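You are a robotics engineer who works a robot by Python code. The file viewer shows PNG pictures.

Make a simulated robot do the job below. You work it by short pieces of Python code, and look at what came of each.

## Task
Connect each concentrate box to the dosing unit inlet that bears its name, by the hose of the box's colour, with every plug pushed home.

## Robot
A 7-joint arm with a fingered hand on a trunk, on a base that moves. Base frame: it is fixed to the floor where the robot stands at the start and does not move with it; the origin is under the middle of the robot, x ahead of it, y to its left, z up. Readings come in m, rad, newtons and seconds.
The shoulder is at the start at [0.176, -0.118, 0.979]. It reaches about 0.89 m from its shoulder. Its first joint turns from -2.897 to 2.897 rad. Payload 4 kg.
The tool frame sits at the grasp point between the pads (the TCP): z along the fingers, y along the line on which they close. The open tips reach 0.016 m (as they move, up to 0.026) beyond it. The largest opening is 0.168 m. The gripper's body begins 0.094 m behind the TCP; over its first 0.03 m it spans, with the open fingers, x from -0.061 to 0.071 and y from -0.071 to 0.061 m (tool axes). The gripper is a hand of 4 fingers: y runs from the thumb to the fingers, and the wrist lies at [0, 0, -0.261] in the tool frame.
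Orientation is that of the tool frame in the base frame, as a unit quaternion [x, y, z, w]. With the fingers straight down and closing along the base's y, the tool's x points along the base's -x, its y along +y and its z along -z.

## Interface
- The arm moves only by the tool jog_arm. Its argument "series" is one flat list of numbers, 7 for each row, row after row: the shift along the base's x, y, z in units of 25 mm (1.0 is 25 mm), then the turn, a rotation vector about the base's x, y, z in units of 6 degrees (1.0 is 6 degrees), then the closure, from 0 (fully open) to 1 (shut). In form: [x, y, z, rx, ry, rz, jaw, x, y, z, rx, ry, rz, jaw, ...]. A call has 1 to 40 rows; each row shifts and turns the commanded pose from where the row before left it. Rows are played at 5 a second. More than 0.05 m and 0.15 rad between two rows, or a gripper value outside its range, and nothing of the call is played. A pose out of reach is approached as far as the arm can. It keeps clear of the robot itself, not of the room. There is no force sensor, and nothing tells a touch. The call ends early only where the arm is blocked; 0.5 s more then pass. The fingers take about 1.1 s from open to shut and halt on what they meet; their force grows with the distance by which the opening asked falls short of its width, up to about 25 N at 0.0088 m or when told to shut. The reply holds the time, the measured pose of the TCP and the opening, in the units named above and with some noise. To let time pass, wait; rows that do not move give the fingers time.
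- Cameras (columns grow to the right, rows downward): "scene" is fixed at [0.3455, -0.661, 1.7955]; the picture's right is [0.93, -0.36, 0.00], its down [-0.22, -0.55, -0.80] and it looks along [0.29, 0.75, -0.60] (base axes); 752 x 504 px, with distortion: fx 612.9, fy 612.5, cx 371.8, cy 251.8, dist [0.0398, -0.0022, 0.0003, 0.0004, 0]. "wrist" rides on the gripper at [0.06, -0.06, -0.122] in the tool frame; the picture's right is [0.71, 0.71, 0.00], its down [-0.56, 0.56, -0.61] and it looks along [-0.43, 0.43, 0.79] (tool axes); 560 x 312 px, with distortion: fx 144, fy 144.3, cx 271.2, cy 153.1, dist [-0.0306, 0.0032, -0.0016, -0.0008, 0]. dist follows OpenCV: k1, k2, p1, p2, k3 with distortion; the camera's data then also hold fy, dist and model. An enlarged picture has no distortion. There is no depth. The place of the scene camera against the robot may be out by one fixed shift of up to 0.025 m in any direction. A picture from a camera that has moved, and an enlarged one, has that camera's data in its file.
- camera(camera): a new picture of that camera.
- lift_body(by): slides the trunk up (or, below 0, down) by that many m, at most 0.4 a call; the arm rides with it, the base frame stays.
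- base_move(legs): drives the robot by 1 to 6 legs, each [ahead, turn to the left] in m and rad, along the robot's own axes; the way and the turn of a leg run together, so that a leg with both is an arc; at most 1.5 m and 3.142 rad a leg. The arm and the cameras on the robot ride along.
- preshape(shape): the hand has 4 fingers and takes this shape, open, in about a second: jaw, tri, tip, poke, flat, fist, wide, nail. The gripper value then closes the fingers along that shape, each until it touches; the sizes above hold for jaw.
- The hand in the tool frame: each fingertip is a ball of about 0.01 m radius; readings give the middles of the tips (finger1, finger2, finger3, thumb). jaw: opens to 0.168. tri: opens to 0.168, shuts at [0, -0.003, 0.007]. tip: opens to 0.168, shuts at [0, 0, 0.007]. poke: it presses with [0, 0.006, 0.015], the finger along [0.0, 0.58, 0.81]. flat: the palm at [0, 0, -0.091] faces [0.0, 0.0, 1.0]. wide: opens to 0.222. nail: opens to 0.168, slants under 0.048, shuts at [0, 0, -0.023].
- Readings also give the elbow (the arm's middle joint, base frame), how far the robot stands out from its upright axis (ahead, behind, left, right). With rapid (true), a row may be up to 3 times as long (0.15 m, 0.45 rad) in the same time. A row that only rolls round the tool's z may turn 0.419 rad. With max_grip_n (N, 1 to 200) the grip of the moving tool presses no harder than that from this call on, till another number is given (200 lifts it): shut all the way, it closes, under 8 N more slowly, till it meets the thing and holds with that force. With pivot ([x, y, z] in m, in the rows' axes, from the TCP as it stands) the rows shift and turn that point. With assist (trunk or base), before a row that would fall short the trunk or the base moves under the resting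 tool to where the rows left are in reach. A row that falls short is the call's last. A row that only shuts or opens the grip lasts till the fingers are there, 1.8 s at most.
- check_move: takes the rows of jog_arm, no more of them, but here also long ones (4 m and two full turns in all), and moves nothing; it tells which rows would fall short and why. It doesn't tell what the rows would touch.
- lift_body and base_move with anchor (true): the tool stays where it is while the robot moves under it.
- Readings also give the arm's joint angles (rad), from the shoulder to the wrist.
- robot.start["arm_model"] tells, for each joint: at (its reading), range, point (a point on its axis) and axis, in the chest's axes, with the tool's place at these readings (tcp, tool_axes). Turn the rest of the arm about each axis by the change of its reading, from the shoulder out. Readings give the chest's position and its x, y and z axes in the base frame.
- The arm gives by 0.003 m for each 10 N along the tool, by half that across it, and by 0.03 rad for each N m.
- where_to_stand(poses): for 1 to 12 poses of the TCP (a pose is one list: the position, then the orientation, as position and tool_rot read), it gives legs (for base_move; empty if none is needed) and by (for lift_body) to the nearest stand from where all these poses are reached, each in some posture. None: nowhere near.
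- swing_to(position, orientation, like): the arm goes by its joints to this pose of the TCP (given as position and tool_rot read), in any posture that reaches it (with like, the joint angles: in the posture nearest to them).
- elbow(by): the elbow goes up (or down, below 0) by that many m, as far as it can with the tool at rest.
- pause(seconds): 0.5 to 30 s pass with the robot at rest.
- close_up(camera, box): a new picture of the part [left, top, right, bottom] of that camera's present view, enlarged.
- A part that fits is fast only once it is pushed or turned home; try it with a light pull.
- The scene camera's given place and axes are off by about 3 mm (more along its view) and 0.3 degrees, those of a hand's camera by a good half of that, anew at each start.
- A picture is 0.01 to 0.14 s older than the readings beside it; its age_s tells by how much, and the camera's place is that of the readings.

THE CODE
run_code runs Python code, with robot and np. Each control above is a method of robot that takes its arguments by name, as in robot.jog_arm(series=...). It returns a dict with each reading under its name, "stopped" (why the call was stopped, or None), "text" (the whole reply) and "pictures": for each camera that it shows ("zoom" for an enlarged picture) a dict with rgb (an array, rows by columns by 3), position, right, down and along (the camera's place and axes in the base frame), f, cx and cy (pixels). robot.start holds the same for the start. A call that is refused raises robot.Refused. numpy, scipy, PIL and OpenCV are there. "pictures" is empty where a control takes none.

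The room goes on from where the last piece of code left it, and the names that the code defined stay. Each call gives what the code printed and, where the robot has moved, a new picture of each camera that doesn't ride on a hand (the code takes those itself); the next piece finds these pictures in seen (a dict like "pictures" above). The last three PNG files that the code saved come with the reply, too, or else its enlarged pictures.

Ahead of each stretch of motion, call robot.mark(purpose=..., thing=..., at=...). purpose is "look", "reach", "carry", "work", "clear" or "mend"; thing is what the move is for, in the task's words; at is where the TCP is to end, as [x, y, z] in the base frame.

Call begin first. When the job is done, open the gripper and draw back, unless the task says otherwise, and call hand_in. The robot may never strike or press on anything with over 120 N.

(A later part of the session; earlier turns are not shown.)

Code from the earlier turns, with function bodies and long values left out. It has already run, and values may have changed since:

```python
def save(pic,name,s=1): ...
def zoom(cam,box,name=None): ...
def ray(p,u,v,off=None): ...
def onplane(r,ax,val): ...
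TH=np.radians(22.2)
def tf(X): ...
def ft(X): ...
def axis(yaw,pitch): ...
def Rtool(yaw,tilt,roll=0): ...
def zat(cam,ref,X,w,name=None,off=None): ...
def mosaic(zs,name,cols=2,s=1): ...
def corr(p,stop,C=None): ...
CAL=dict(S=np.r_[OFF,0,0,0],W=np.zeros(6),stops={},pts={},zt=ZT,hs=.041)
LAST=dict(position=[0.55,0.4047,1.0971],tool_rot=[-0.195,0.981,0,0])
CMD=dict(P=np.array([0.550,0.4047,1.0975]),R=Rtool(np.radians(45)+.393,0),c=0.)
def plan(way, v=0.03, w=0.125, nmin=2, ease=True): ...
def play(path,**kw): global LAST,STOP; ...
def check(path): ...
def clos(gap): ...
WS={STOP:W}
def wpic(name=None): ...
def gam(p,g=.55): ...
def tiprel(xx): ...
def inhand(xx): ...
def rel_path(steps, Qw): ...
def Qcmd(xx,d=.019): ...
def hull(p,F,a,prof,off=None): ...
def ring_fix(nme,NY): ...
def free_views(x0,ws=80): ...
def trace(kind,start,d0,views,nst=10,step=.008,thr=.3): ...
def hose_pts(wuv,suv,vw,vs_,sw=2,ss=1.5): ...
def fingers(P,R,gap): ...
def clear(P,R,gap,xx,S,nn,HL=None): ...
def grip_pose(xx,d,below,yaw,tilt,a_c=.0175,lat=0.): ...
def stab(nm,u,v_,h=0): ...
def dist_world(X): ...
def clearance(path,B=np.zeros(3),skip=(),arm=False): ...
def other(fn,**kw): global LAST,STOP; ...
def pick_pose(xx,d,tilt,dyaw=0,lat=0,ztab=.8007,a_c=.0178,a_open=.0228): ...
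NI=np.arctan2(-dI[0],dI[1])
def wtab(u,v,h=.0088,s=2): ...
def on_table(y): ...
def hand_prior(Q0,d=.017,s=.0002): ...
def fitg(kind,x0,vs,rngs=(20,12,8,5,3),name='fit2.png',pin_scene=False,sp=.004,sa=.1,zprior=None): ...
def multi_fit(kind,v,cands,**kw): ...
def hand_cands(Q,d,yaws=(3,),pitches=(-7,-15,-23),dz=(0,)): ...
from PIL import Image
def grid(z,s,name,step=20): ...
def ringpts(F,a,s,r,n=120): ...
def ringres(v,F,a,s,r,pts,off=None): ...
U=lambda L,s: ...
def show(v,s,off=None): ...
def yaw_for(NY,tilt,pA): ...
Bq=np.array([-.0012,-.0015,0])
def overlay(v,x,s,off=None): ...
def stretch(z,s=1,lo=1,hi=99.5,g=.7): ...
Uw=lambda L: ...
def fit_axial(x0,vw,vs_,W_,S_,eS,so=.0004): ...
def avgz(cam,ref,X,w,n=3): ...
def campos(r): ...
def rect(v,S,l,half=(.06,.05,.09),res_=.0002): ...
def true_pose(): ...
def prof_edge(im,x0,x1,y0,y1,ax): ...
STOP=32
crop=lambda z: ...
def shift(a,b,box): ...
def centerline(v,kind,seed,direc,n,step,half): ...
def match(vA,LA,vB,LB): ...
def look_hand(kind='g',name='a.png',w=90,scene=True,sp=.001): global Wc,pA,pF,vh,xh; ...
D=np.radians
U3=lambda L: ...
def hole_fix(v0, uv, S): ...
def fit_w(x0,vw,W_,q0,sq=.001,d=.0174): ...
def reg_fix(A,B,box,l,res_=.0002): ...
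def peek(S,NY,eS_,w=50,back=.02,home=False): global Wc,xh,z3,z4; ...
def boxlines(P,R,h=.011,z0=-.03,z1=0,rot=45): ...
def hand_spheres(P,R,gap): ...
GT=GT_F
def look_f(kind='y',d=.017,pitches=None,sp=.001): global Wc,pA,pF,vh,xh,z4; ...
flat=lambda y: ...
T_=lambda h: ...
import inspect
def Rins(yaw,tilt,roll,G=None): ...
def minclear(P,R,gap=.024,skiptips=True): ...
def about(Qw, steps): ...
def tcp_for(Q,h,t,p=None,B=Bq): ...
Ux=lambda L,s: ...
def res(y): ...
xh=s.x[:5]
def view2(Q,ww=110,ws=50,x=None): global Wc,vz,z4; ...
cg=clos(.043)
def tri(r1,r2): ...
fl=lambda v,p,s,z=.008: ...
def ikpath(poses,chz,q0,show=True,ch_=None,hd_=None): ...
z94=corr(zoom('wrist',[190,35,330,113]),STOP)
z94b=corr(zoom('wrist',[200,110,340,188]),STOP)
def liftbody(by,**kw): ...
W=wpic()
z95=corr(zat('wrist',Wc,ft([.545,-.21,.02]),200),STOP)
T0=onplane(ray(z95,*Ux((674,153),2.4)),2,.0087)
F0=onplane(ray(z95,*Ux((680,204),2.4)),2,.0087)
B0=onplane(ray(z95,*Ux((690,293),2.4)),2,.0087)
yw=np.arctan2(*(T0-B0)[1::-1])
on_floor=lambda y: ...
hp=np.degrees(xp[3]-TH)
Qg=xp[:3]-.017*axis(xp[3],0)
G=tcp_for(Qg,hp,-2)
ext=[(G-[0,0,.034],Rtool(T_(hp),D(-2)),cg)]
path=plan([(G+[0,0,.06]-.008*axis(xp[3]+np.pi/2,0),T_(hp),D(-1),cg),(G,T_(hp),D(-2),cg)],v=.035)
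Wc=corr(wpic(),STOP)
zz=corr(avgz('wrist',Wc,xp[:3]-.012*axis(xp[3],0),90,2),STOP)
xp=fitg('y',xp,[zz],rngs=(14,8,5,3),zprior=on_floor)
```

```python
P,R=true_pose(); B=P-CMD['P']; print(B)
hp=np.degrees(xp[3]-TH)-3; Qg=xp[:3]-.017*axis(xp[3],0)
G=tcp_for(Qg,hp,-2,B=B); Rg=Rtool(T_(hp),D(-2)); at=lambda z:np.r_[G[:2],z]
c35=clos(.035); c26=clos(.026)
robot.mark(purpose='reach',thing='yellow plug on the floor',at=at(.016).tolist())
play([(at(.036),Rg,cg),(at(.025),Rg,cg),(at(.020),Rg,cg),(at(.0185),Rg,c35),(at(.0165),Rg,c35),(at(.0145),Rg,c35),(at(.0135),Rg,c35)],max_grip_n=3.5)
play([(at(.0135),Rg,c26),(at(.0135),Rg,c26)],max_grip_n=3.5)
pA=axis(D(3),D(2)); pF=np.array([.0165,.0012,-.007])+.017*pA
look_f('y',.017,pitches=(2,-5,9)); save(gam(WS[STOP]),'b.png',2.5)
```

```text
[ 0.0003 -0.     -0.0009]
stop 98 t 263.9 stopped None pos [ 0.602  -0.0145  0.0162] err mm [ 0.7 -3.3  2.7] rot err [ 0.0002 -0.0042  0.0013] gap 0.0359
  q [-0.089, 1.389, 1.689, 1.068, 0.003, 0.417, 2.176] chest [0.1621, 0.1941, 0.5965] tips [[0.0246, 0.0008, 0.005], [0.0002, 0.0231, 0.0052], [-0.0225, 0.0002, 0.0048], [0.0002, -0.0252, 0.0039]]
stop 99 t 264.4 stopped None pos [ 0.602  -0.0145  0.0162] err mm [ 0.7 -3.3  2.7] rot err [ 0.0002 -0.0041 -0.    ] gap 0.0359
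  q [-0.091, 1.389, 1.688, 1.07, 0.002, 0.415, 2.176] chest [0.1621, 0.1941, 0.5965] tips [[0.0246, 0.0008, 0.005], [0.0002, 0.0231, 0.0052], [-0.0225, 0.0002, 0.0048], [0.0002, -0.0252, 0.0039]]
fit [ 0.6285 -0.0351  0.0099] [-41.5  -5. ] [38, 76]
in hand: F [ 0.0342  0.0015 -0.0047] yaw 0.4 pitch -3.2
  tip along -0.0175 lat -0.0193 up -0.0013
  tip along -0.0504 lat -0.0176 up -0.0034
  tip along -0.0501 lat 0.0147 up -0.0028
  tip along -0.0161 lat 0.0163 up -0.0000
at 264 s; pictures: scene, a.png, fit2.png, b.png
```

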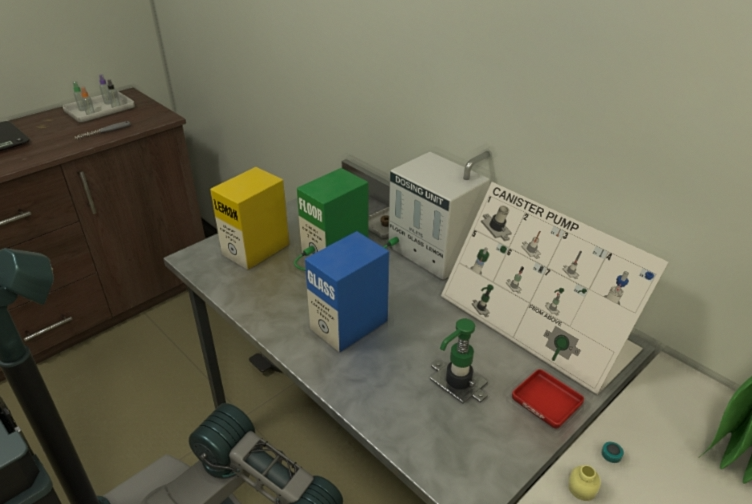

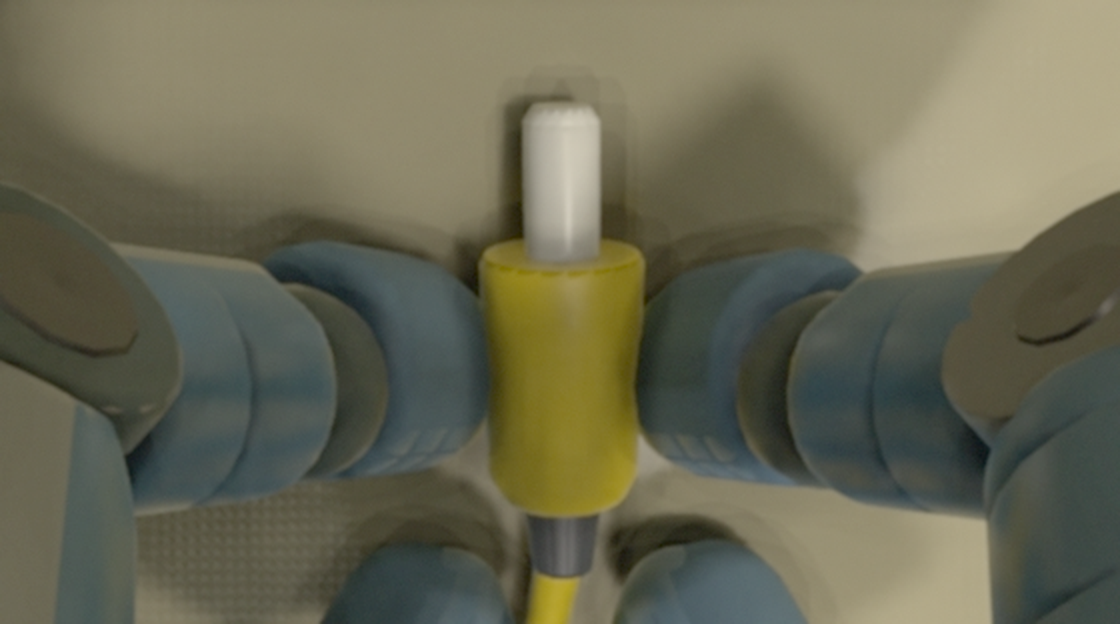

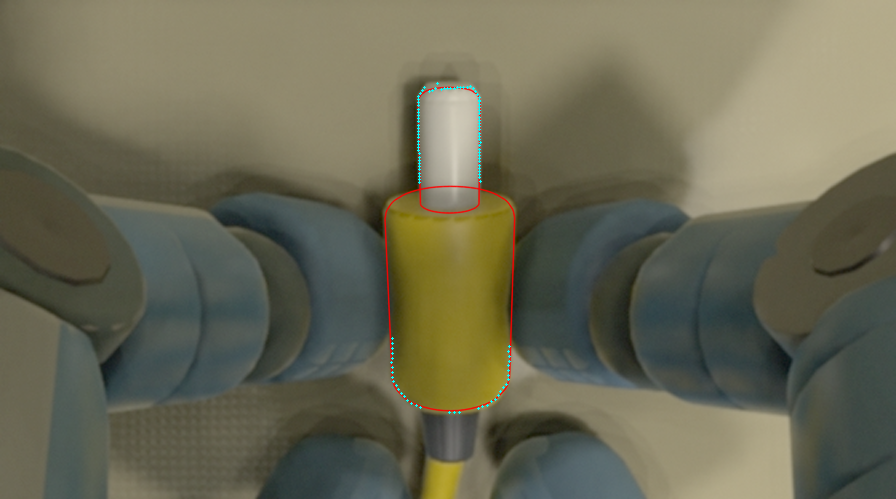

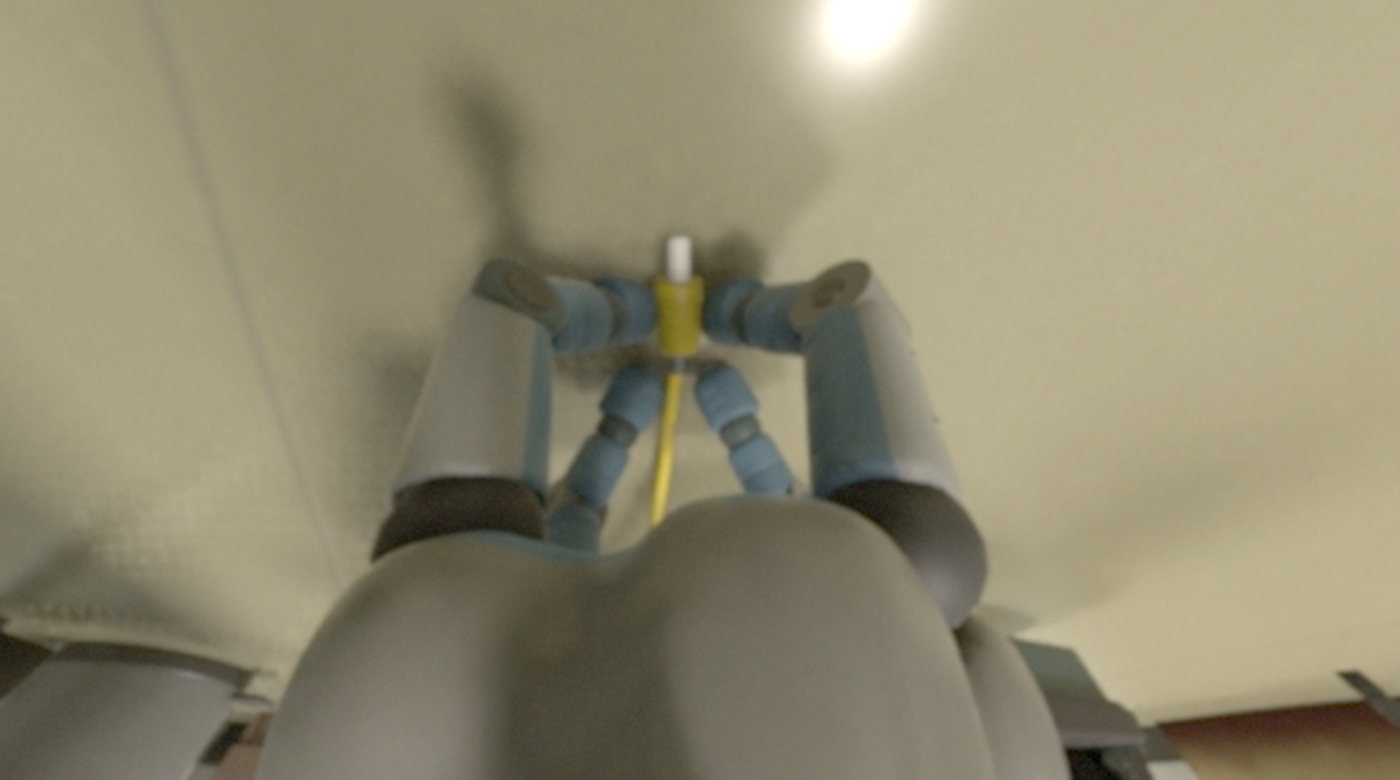

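```python
Qp=CMD['P']+CMD['R']@GT@np.array([.0168,0,-.005])
path=about(Qp,[((0,0,.0012),hp,-2,c26),((0,0,.0024),hp,-2,c26),((0,0,.0036),hp,-2,c26),((0,0,.005),hp,-2,c26),((0,0,.008),hp,0,c26),((0,0,.013),hp-1,4,c26),((0,0,.018),hp-2,8,c26)])
robot.mark(purpose='carry',thing='yellow plug: lift it and lean it in the pinch',at=path[-1][0].tolist())
play(path,max_grip_n=3.5)
look_f('y',.017,pitches=(0,-7,7)); save(gam(WS[STOP]),'b.png',2.5)
```

```text
stop 100 t 266.3 stopped None pos [ 0.6009 -0.0095  0.0287] err mm [-0.3  0.7  0.2] rot err [ 0.0002  0.0019 -0.0033] gap 0.0331
  q [-0.262, 1.588, 1.609, 1.237, -0.023, 0.161, 2.194] chest [0.1624, 0.194, 0.5964] tips [[0.0234, -0.0003, 0.0049], [0.0, 0.0211, 0.0046], [-0.0224, -0.0003, 0.0053], [-0.0004, -0.0242, 0.0062]]
fit [ 0.6259 -0.033   0.0243] [-43.7   1.7] [23, 76]
in hand: F [ 0.0334  0.0015 -0.0076] yaw 0.3 pitch -6.1
  tip along -0.0169 lat -0.0177 up 0.0009
  tip along -0.0485 lat -0.0162 up -0.0021
  tip along -0.0489 lat 0.0148 up -0.0029
  tip along -0.0166 lat 0.0160 up -0.0004
at 266 s; pictures: scene, a.png, fit2.png, b.png
```

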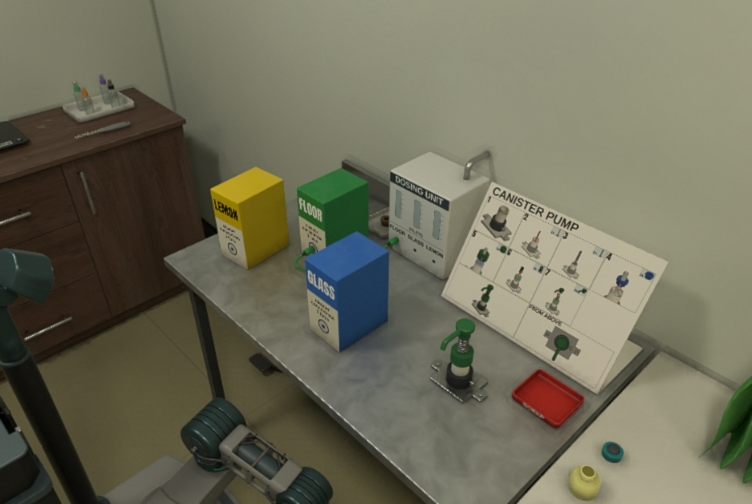

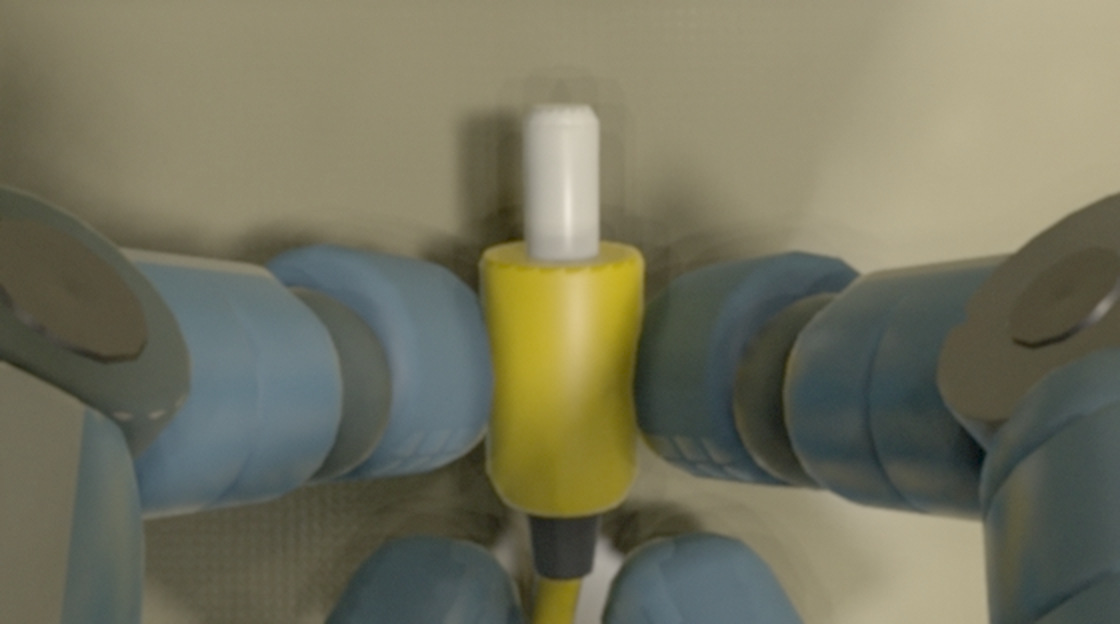

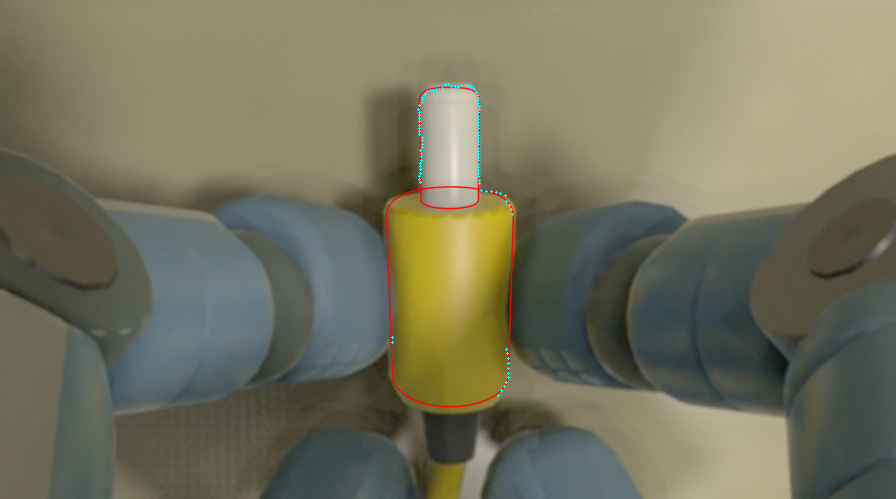

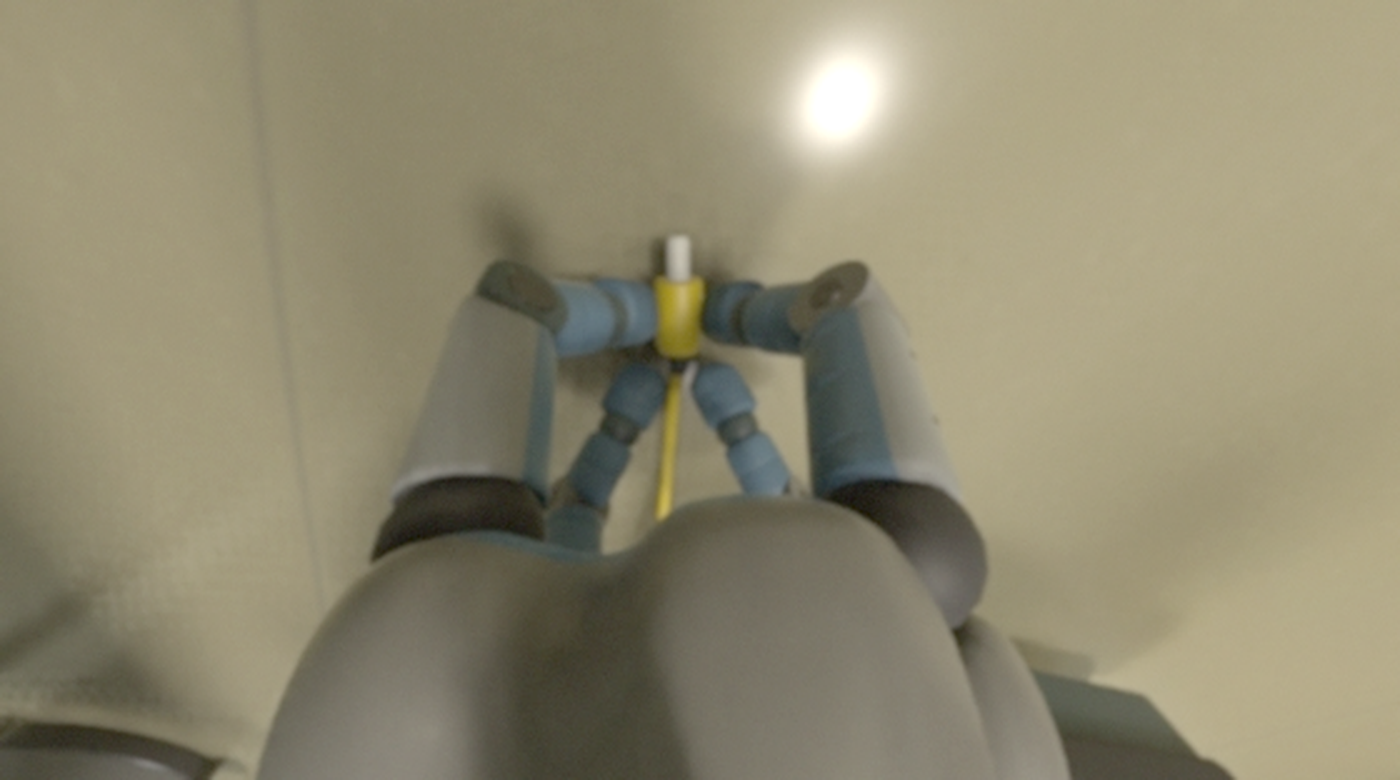

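```python
exec(inspect.getsource(fitg).replace('(c.mean(1)>25)','(c.mean(1)>9)'))
def look_h(kind='y',d=.017,pitches=None,sp=.001,box=(216,86,326,147)):
    global pF,pA,xh,Wc,vh
    W=wpic(); Wc=corr(W,STOP); P,R=true_pose(); q0=pF-d*pA; p0=np.degrees(np.arcsin(pA[2]))
    ims=[zoom('wrist',box) for i in range(3)]; z=dict(ims[-1]); z['rgb']=np.mean([np.asarray(i['rgb'],float) for i in ims],0)
    z['rgb']=(z['rgb']*min(2.5,110/np.median(z['rgb'][100:220,240:320]))).clip(0,255) if np.median(z['rgb'][100:220,240:320])<110 else z['rgb']
    vh=corr(z,STOP); Image.fromarray(stretch(vh,2,g=.75)).save('a.png')
    xh=multi_fit(kind,vh,hand_cands(q0,d,yaws=(np.degrees(np.arctan2(pA[1],pA[0])),),pitches=pitches or (p0,p0-8,p0-16,p0+6)),sp=sp); pF,pA=inhand(xh); tiprel(xh)
    save(gam(W),'b.png',2.5)
pA=axis(0,D(-3)); pF=np.array([.0168,.0012,-.006])+.017*pA
look_h(pitches=(-3,2,-8)); ref100=vh
pQ=pF-.017*pA; print(pQ)
path=[(tcp_for(ft(X),h,t,B=B),Rtool(T_(h),D(t)),c26) for X,h,t in [((.564,-.257,.025),-68,11),((.567,-.269,.027),-71,15),((.570,-.283,.029),-74,19),((.572,-.297,.031),-77,23),((.574,-.308,.033),-79,27),((.575,-.312,.034),-80,29)]]
print(tf(xh[:3]-.017*axis(*xh[3:]))); check(path)
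play(path,max_grip_n=3.5)
look_h()
```

```text
fit [ 0.6261 -0.0331  0.0261] [-43.7   2.3] [115, 91]
in hand: F [ 0.0339  0.0015 -0.0058] yaw 0.4 pitch -5.4
  tip along -0.0172 lat -0.0178 up -0.0007
  tip along -0.0488 lat -0.0161 up -0.0034
  tip along -0.0492 lat 0.0148 up -0.0041
  tip along -0.0168 lat 0.0160 up -0.0020
[ 0.0169  0.0014 -0.0042]
[ 0.5602 -0.2517  0.0254]
6 rows: every row is in reach
fingertips at the last pose, as now bent (base frame): [[0.635, -0.081, 0.034], [0.622, -0.057, 0.019], [0.647, -0.04, 0.018], [0.664, -0.064, 0.033]]
stop 101 t 267.9 stopped None pos [ 0.6406 -0.0586  0.0303] err mm [ 0.8 -0.5 -0.1] rot err [ 0.0115  0.0013 -0.0005] gap 0.0331
  q [-0.379, 1.635, 1.71, 1.141, 0.066, -0.204, 2.498] chest [0.1624, 0.194, 0.5962] tips [[0.0234, -0.0003, 0.0049], [0.0, 0.0211, 0.0046], [-0.021, -0.0011, 0.0043], [-0.0004, -0.0242, 0.0062]]
fit [ 0.6591 -0.085   0.0337] [-54.5  28.2] [115, 65]
in hand: F [ 0.0304  0.0022 -0.0123] yaw 3.0 pitch -0.3
  tip along -0.0146 lat -0.0176 up 0.0078
  tip along -0.0462 lat -0.0145 up 0.0078
  tip along -0.0437 lat 0.0160 up 0.0074
  tip along -0.0127 lat 0.0161 up 0.0056
at 269 s; pictures: scene, a.png, fit2.png, b.png
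```

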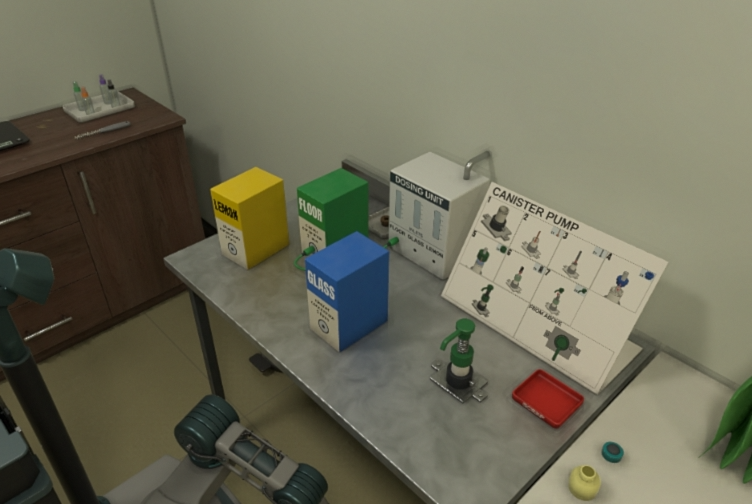

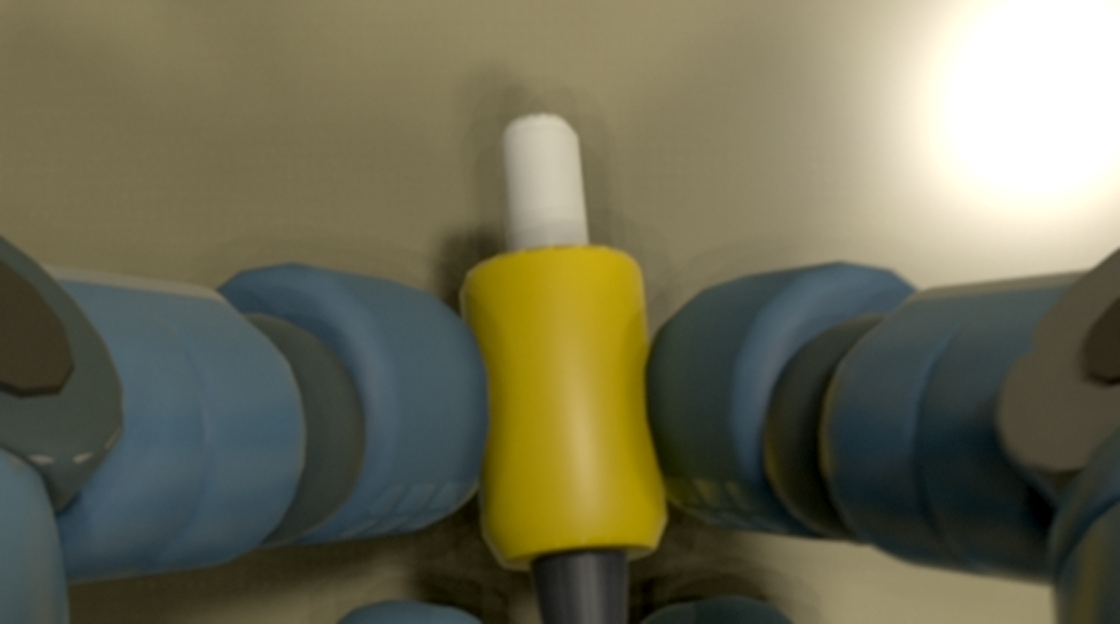

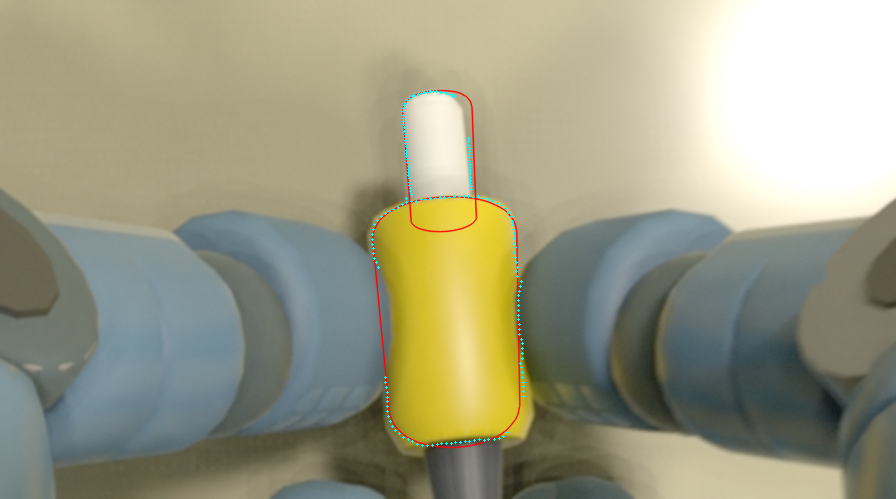

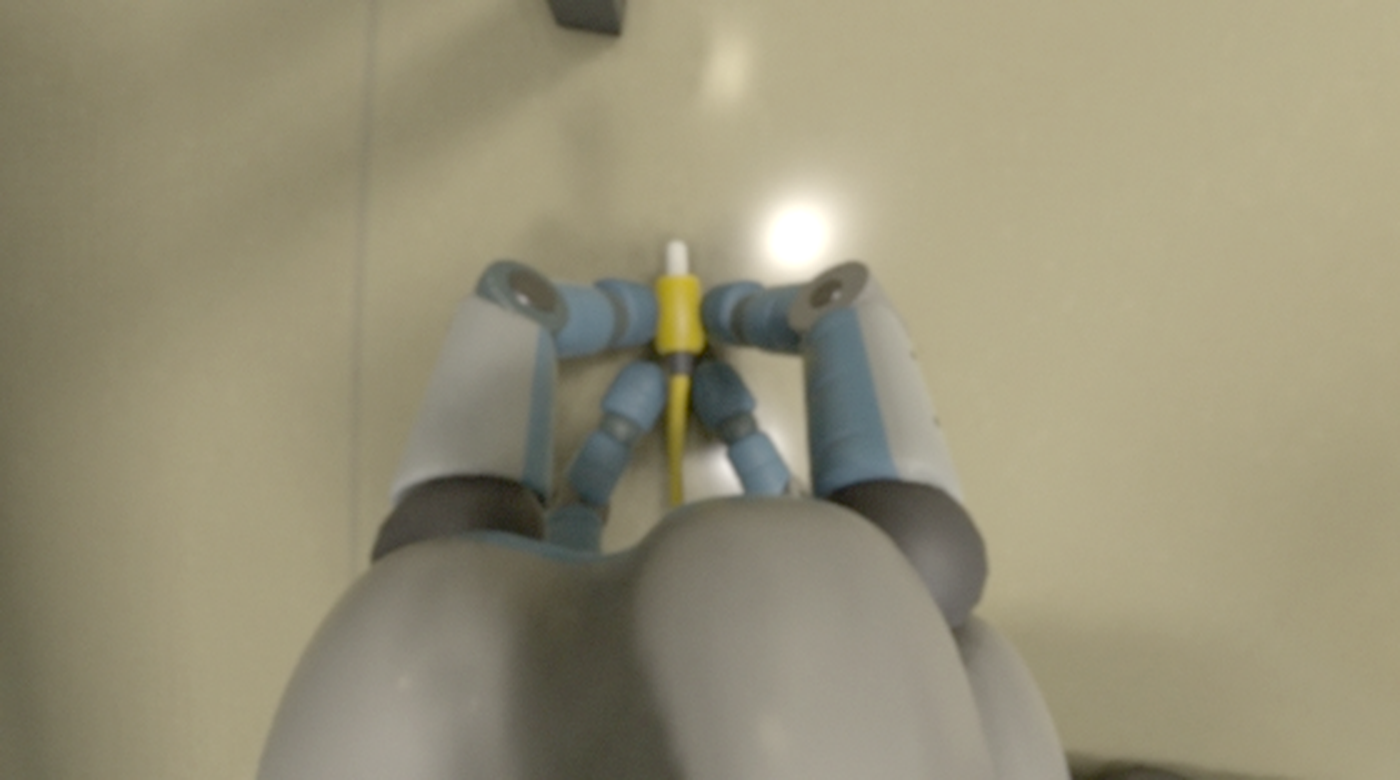

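```python
pA=axis(D(3),D(-30)); pF=np.array([.0168,.0012,-.006])+.017*pA
look_h(pitches=(-24,-32,-40),box=(206,92,336,164))
```

```text
fit [ 0.66   -0.0857  0.0278] [-52.9 -10.2] [106, 65]
in hand: F [ 0.0287  0.0026 -0.018 ] yaw 6.3 pitch -38.5
  tip along -0.0191 lat -0.0174 up 0.0024
  tip along -0.0438 lat -0.0135 up -0.0171
  tip along -0.0407 lat 0.0169 up -0.0158
  tip along -0.0153 lat 0.0161 up 0.0021
at 269 s; pictures: a.png, fit2.png, b.png
```

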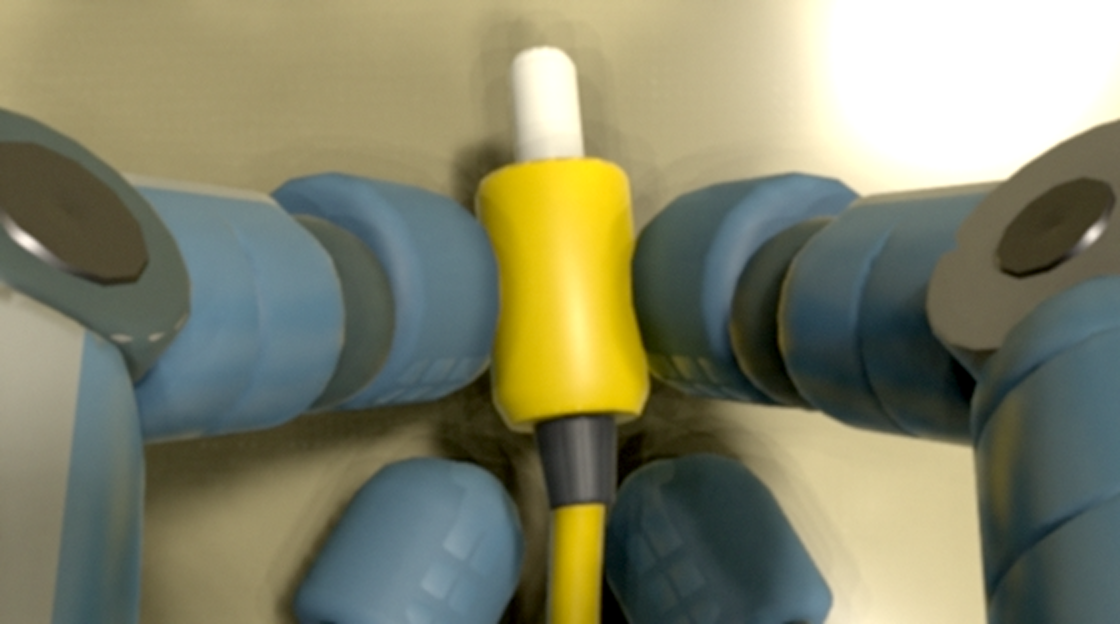

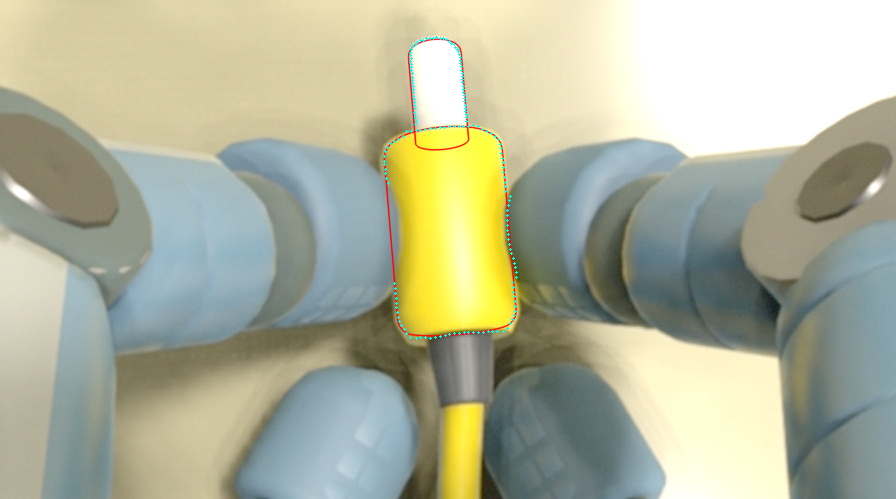

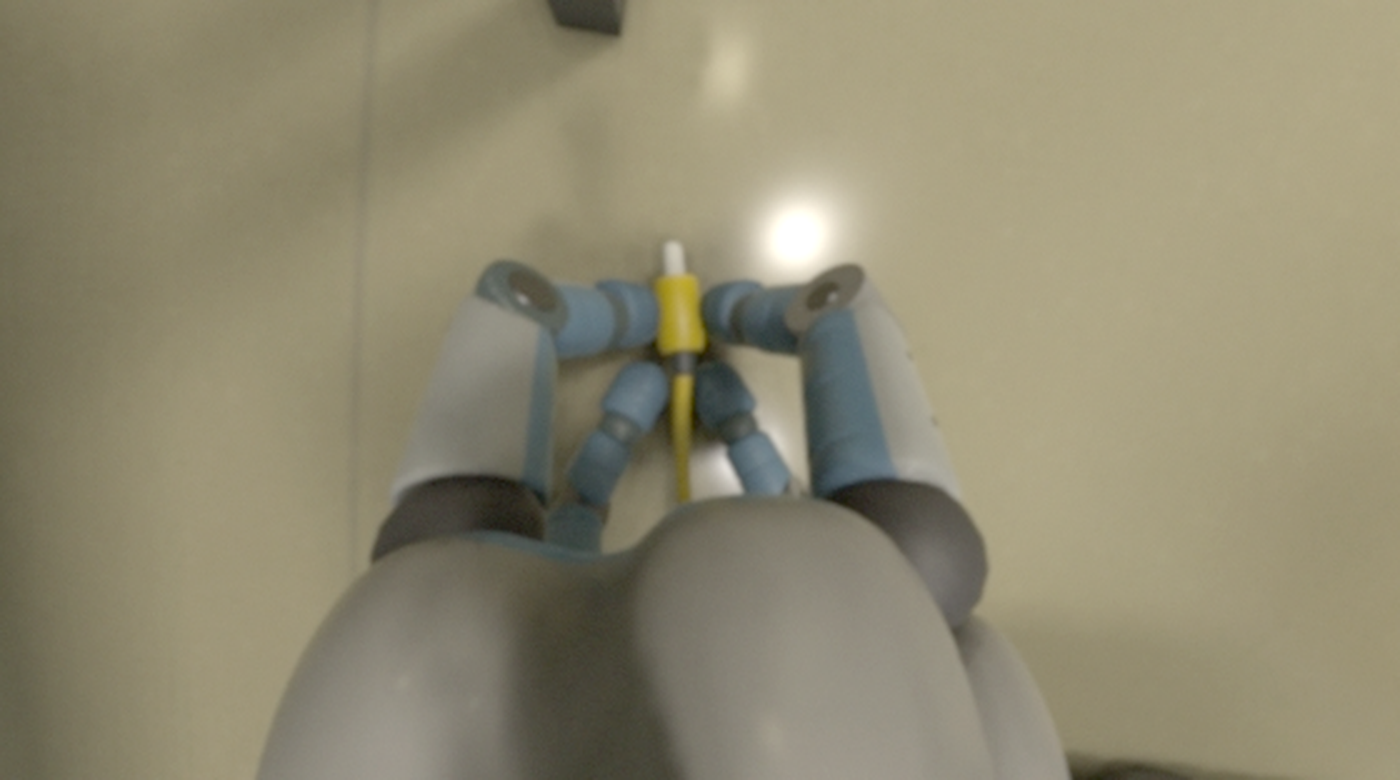

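```python
c12=clos(.012); P_=CMD['P'].copy(); R_=CMD['R'].copy()
play([(P_,R_,c12),(P_,R_,c12),(P_+[0,0,.01],R_,c12),(P_+[0,0,.03],R_,c12),(P_+[0,0,.055],R_,c12),(P_+[0,0,.07],R_,c12)],max_grip_n=10)
pA=axis(D(4),D(-32)); pF=np.array([.015,.0012,-.0065])+.018*pA
look_h(d=.018,pitches=(-24,-32,-40),box=(206,92,336,164))
```

```text
stop 102 t 270.5 stopped None pos [ 0.6396 -0.0575  0.0995] err mm [-0.2  0.6 -0.9] rot err [ 0.01    0.0001 -0.0004] gap 0.0297
  q [-0.496, 1.745, 1.464, 1.356, 0.07, -0.173, 2.503] chest [0.1624, 0.194, 0.5962] tips [[0.0211, 0.0004, 0.006], [0.0001, 0.0106, 0.0005], [-0.0123, 0.0002, 0.001], [0.0002, -0.0217, 0.0051]]
fit [ 0.6579 -0.0834  0.0967] [-54.9  -9.2] [105, 66]
in hand: F [ 0.0283  0.0022 -0.0164] yaw 3.7 pitch -37.7
  tip along -0.0180 lat -0.0165 up -0.0003
  tip along -0.0384 lat -0.0077 up -0.0094
  tip along -0.0384 lat 0.0085 up -0.0104
  tip along -0.0163 lat 0.0139 up 0.0013
at 271 s; pictures: scene, a.png, fit2.png, b.png
```

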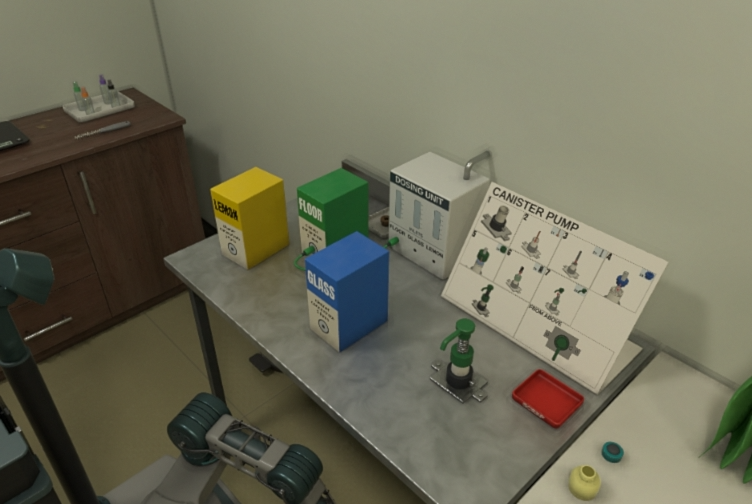

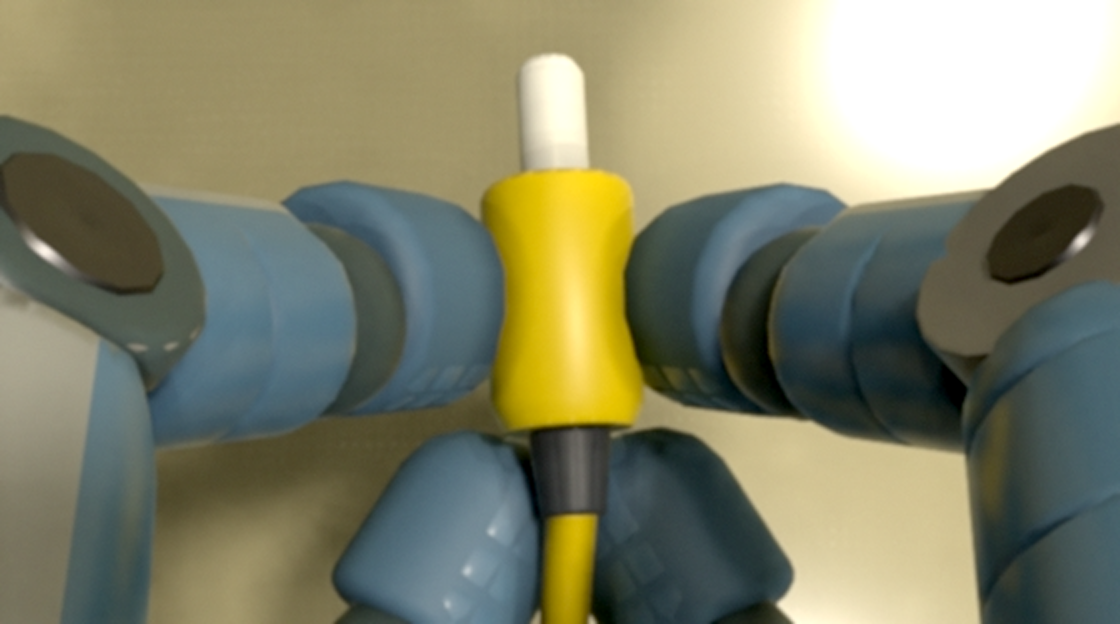

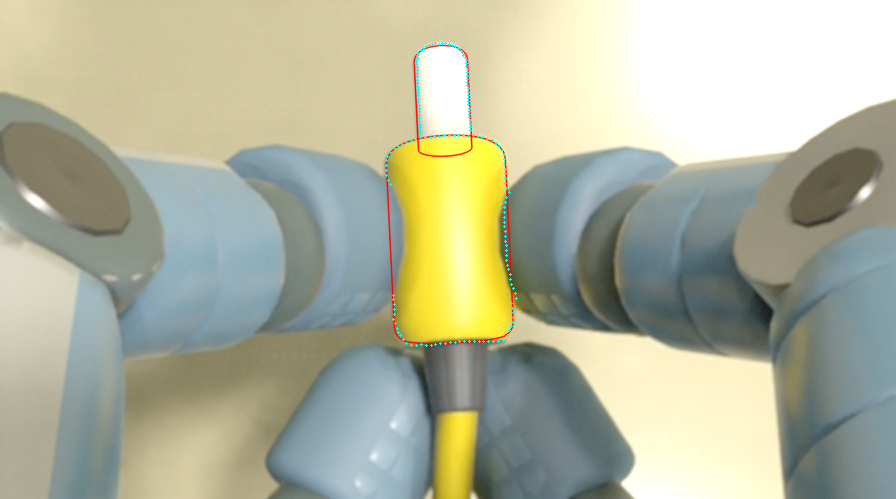

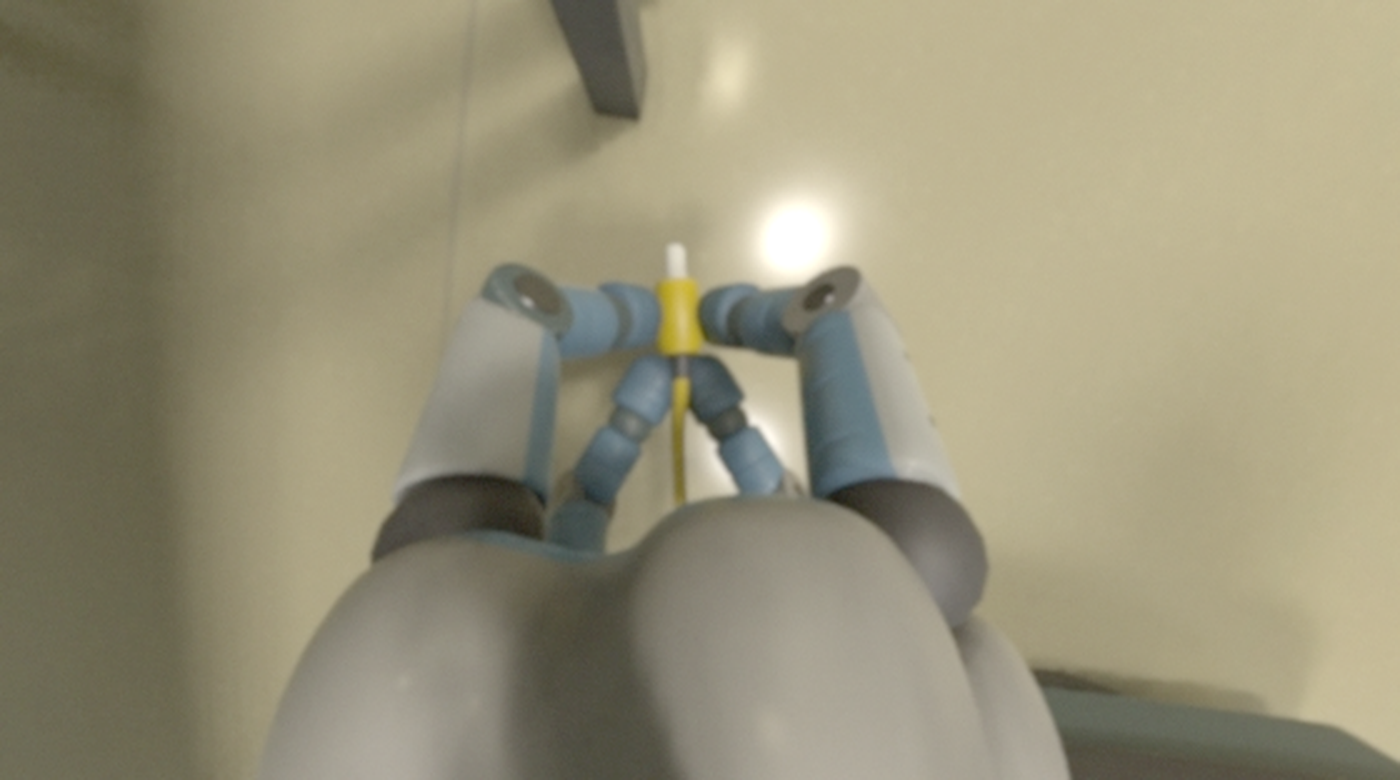

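```python
up=plan([(ft([.53,-.30,.25]),T_(-72),D(22),c12),(ft([.47,-.29,.47]),T_(-50),D(10),c12)],v=.035)
check(up); clearance(up,Bq,arm=True)
q_=np.array(LAST['joint angles'])
q_=ikpath([((.53,-.30,.25),-72,22),((.47,-.29,.47),-50,10)],.596,q_)
S=CAL['pts']['Lin']; pf30=np.array([.0148,.0012,-.0055])+.0172*axis(0,D(-31))
Gin_=tf(S-Rtool(NI,D(31))@GT@pf30); print('home TCP',Gin_)
for cz in (.997,1.057):
    print(cz)
    ikpath([((.47,-.29,.47+cz-.596),-50,10),((.56,-.2,1.0),-20,8),((.66,-.03,1.05),0,5),((.69,.12,1.05),5,5),((.80,.166,.98),0,10),((.93,.15,.92),0,15),((.96,.05,.88),0,22),(tuple(Gin_.round(3)),0,31)],cz,q_)
```

```text
13 rows: every row is in reach
fingertips at the last pose, as now bent (base frame): [[0.552, -0.112, 0.467], [0.535, -0.094, 0.468], [0.541, -0.08, 0.467], [0.566, -0.085, 0.468]]
clear mm: {'table': (56, 'elbow', 4)} [-0.38  1.99  0.52  1.46 -0.22  1.02  1.82]
(0.53, -0.3, 0.25) -72 22 err 0.00 [-0.57  1.97  0.98  1.59 -0.05  0.19  2.24] sh [0.42 0.21 0.6 ] el [ 0.46 -0.03  0.71] j5 [ 0.49 -0.17  0.55]
(0.47, -0.29, 0.47) -50 10 err 0.00 [-0.43  2.03  0.54  1.42 -0.23  1.04  1.84] sh [0.43 0.19 0.6 ] el [0.43 0.02 0.8 ] j5 [ 0.43 -0.19  0.75]
home TCP [1.0109 0.0344 0.8421]
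0.997
(0.47, -0.29, 0.8710000000000001) -50 10 err 0.00 [-0.43  2.03  0.54  1.42 -0.23  1.04  1.84] sh [0.43 0.19 1.  ] el [0.43 0.02 1.2 ] j5 [ 0.43 -0.19  1.16]
(0.56, -0.2, 1.0) -20 8 err 0.00 [-0.31  1.78  0.22  1.43 -0.72  1.38  1.95] sh [0.44 0.17 1.  ] el [0.45 0.08 1.24] j5 [ 0.47 -0.14  1.26]
(0.66, -0.03, 1.05) 0 5 err 0.00 [ 0.58  0.   -0.23  1.74 -1.23  1.52  3.  ] sh [0.42 0.03 1.  ] el [0.4  0.04 1.26] j5 [ 0.58 -0.08  1.31]
(0.69, 0.12, 1.05) 5 5 err 0.00 [ 0.07  0.15 -0.31  1.82 -0.9   1.54  2.95] sh [0.45 0.11 1.  ] el [0.41 0.12 1.26] j5 [0.61 0.07 1.31]
(0.8, 0.166, 0.98) 0 10 err 0.00 [-0.14  0.06 -0.06  1.84  0.04  1.19  2.4 ] sh [0.45 0.14 1.  ] el [0.47 0.14 1.26] j5 [0.68 0.16 1.25]
(0.93, 0.15, 0.92) 0 15 err 0.00 [-0.1   0.06  0.38  1.51  0.02  0.99  2.38] sh [0.45 0.13 1.  ] el [0.58 0.14 1.23] j5 [0.79 0.15 1.2 ]
(0.96, 0.05, 0.88) 0 22 err 0.00 [ 0.04  0.13  0.45  1.59 -0.08  0.72  2.26] sh [0.45 0.11 1.  ] el [0.59 0.09 1.22] j5 [0.8  0.05 1.16]
(np.float64(1.011), np.float64(0.034), np.float64(0.842)) 0 31 err 0.00 [ 0.06  0.14  0.59  1.57 -0.11  0.45  2.24] sh [0.45 0.11 1.  ] el [0.62 0.08 1.19] j5 [0.81 0.04 1.11]
1.057
(0.47, -0.29, 0.9309999999999999) -50 10 err 0.00 [-0.43  2.03  0.54  1.42 -0.23  1.04  1.84] sh [0.43 0.19 1.06] el [0.43 0.02 1.26] j5 [ 0.43 -0.19  1.22]
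(0.56, -0.2, 1.0) -20 8 err 0.00 [-0.58  1.97  0.37  1.44 -0.38  1.24  1.69] sh [0.42 0.21 1.06] el [0.45 0.08 1.29] j5 [ 0.49 -0.13  1.27]
(0.66, -0.03, 1.05) 0 5 err 0.00 [-0.86  1.78  0.19  1.5  -0.38  1.38  1.82] sh [0.39 0.24 1.06] el [0.44 0.18 1.31] j5 [0.57 0.01 1.32]
(0.69, 0.12, 1.05) 5 5 err 0.00 [-1.14  1.64  0.1   1.61 -0.22  1.35  1.99] sh [0.35 0.27 1.06] el [0.41 0.24 1.31] j5 [0.6  0.14 1.32]
(0.8, 0.166, 0.98) 0 10 err 0.00 [-1.15  1.42  0.39  1.48 -0.1   1.1   2.18] sh [0.35 0.27 1.06] el [0.48 0.23 1.29] j5 [0.68 0.18 1.26]
(0.93, 0.15, 0.92) 0 15 err 0.00 [-0.9   1.12  0.74  1.15 -0.1   1.    2.23] sh [0.39 0.25 1.06] el [0.58 0.2  1.23] j5 [0.79 0.16 1.2 ]
(0.96, 0.05, 0.88) 0 22 err 0.00 [-0.79  1.2   0.86  1.12 -0.22  0.8   2.12] sh [0.4  0.24 1.06] el [0.6  0.15 1.2 ] j5 [0.79 0.06 1.15]
(np.float64(1.011), np.float64(0.034), np.float64(0.842)) 0 31 err 0.00 [-0.74  1.17  1.01  1.04 -0.26  0.57  2.12] sh [0.41 0.23 1.06] el [0.63 0.13 1.17] j5 [0.81 0.04 1.1 ]
at 271 s; pictures: scene
```

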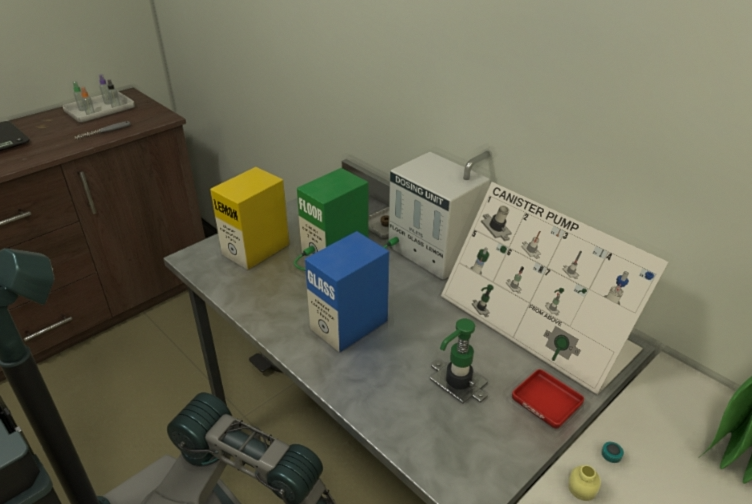

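```python
robot.mark(purpose='carry',thing='yellow plug from the floor to the LEMON inlet',at=ft(Gin_).tolist())
play(up,max_grip_n=10)
look_h(d=.018,box=(206,92,336,164)); print(tf(LAST['elbow']),LAST['stands out'])
```

```text
stop 103 t 273.6 stopped None pos [ 0.543  -0.0899  0.4677] err mm [-1.7  1.  -2.3] rot err [0.0009 0.0047 0.0003] gap 0.0296
  q [-0.377, 1.979, 0.511, 1.48, -0.211, 1.012, 1.815] chest [0.1614, 0.1935, 0.5962] tips [[0.0211, 0.0004, 0.006], [0.0001, 0.0106, 0.0005], [-0.0123, 0.0002, 0.001], [0.0002, -0.0217, 0.0051]]
fit [ 0.5709 -0.1029  0.456 ] [-26.1 -28.4] [106, 63]
in hand: F [ 0.0286  0.0018 -0.0158] yaw 1.9 pitch -38.0
  tip along -0.0175 lat -0.0166 up -0.0010
  tip along -0.0381 lat -0.0083 up -0.0102
  tip along -0.0384 lat 0.0079 up -0.0113
  tip along -0.0166 lat 0.0138 up 0.0005
[0.4315 0.0242 0.8067] [0.314, 0.263, 0.267, 0.477]
at 274 s; pictures: scene, a.png, fit2.png, b.png
```

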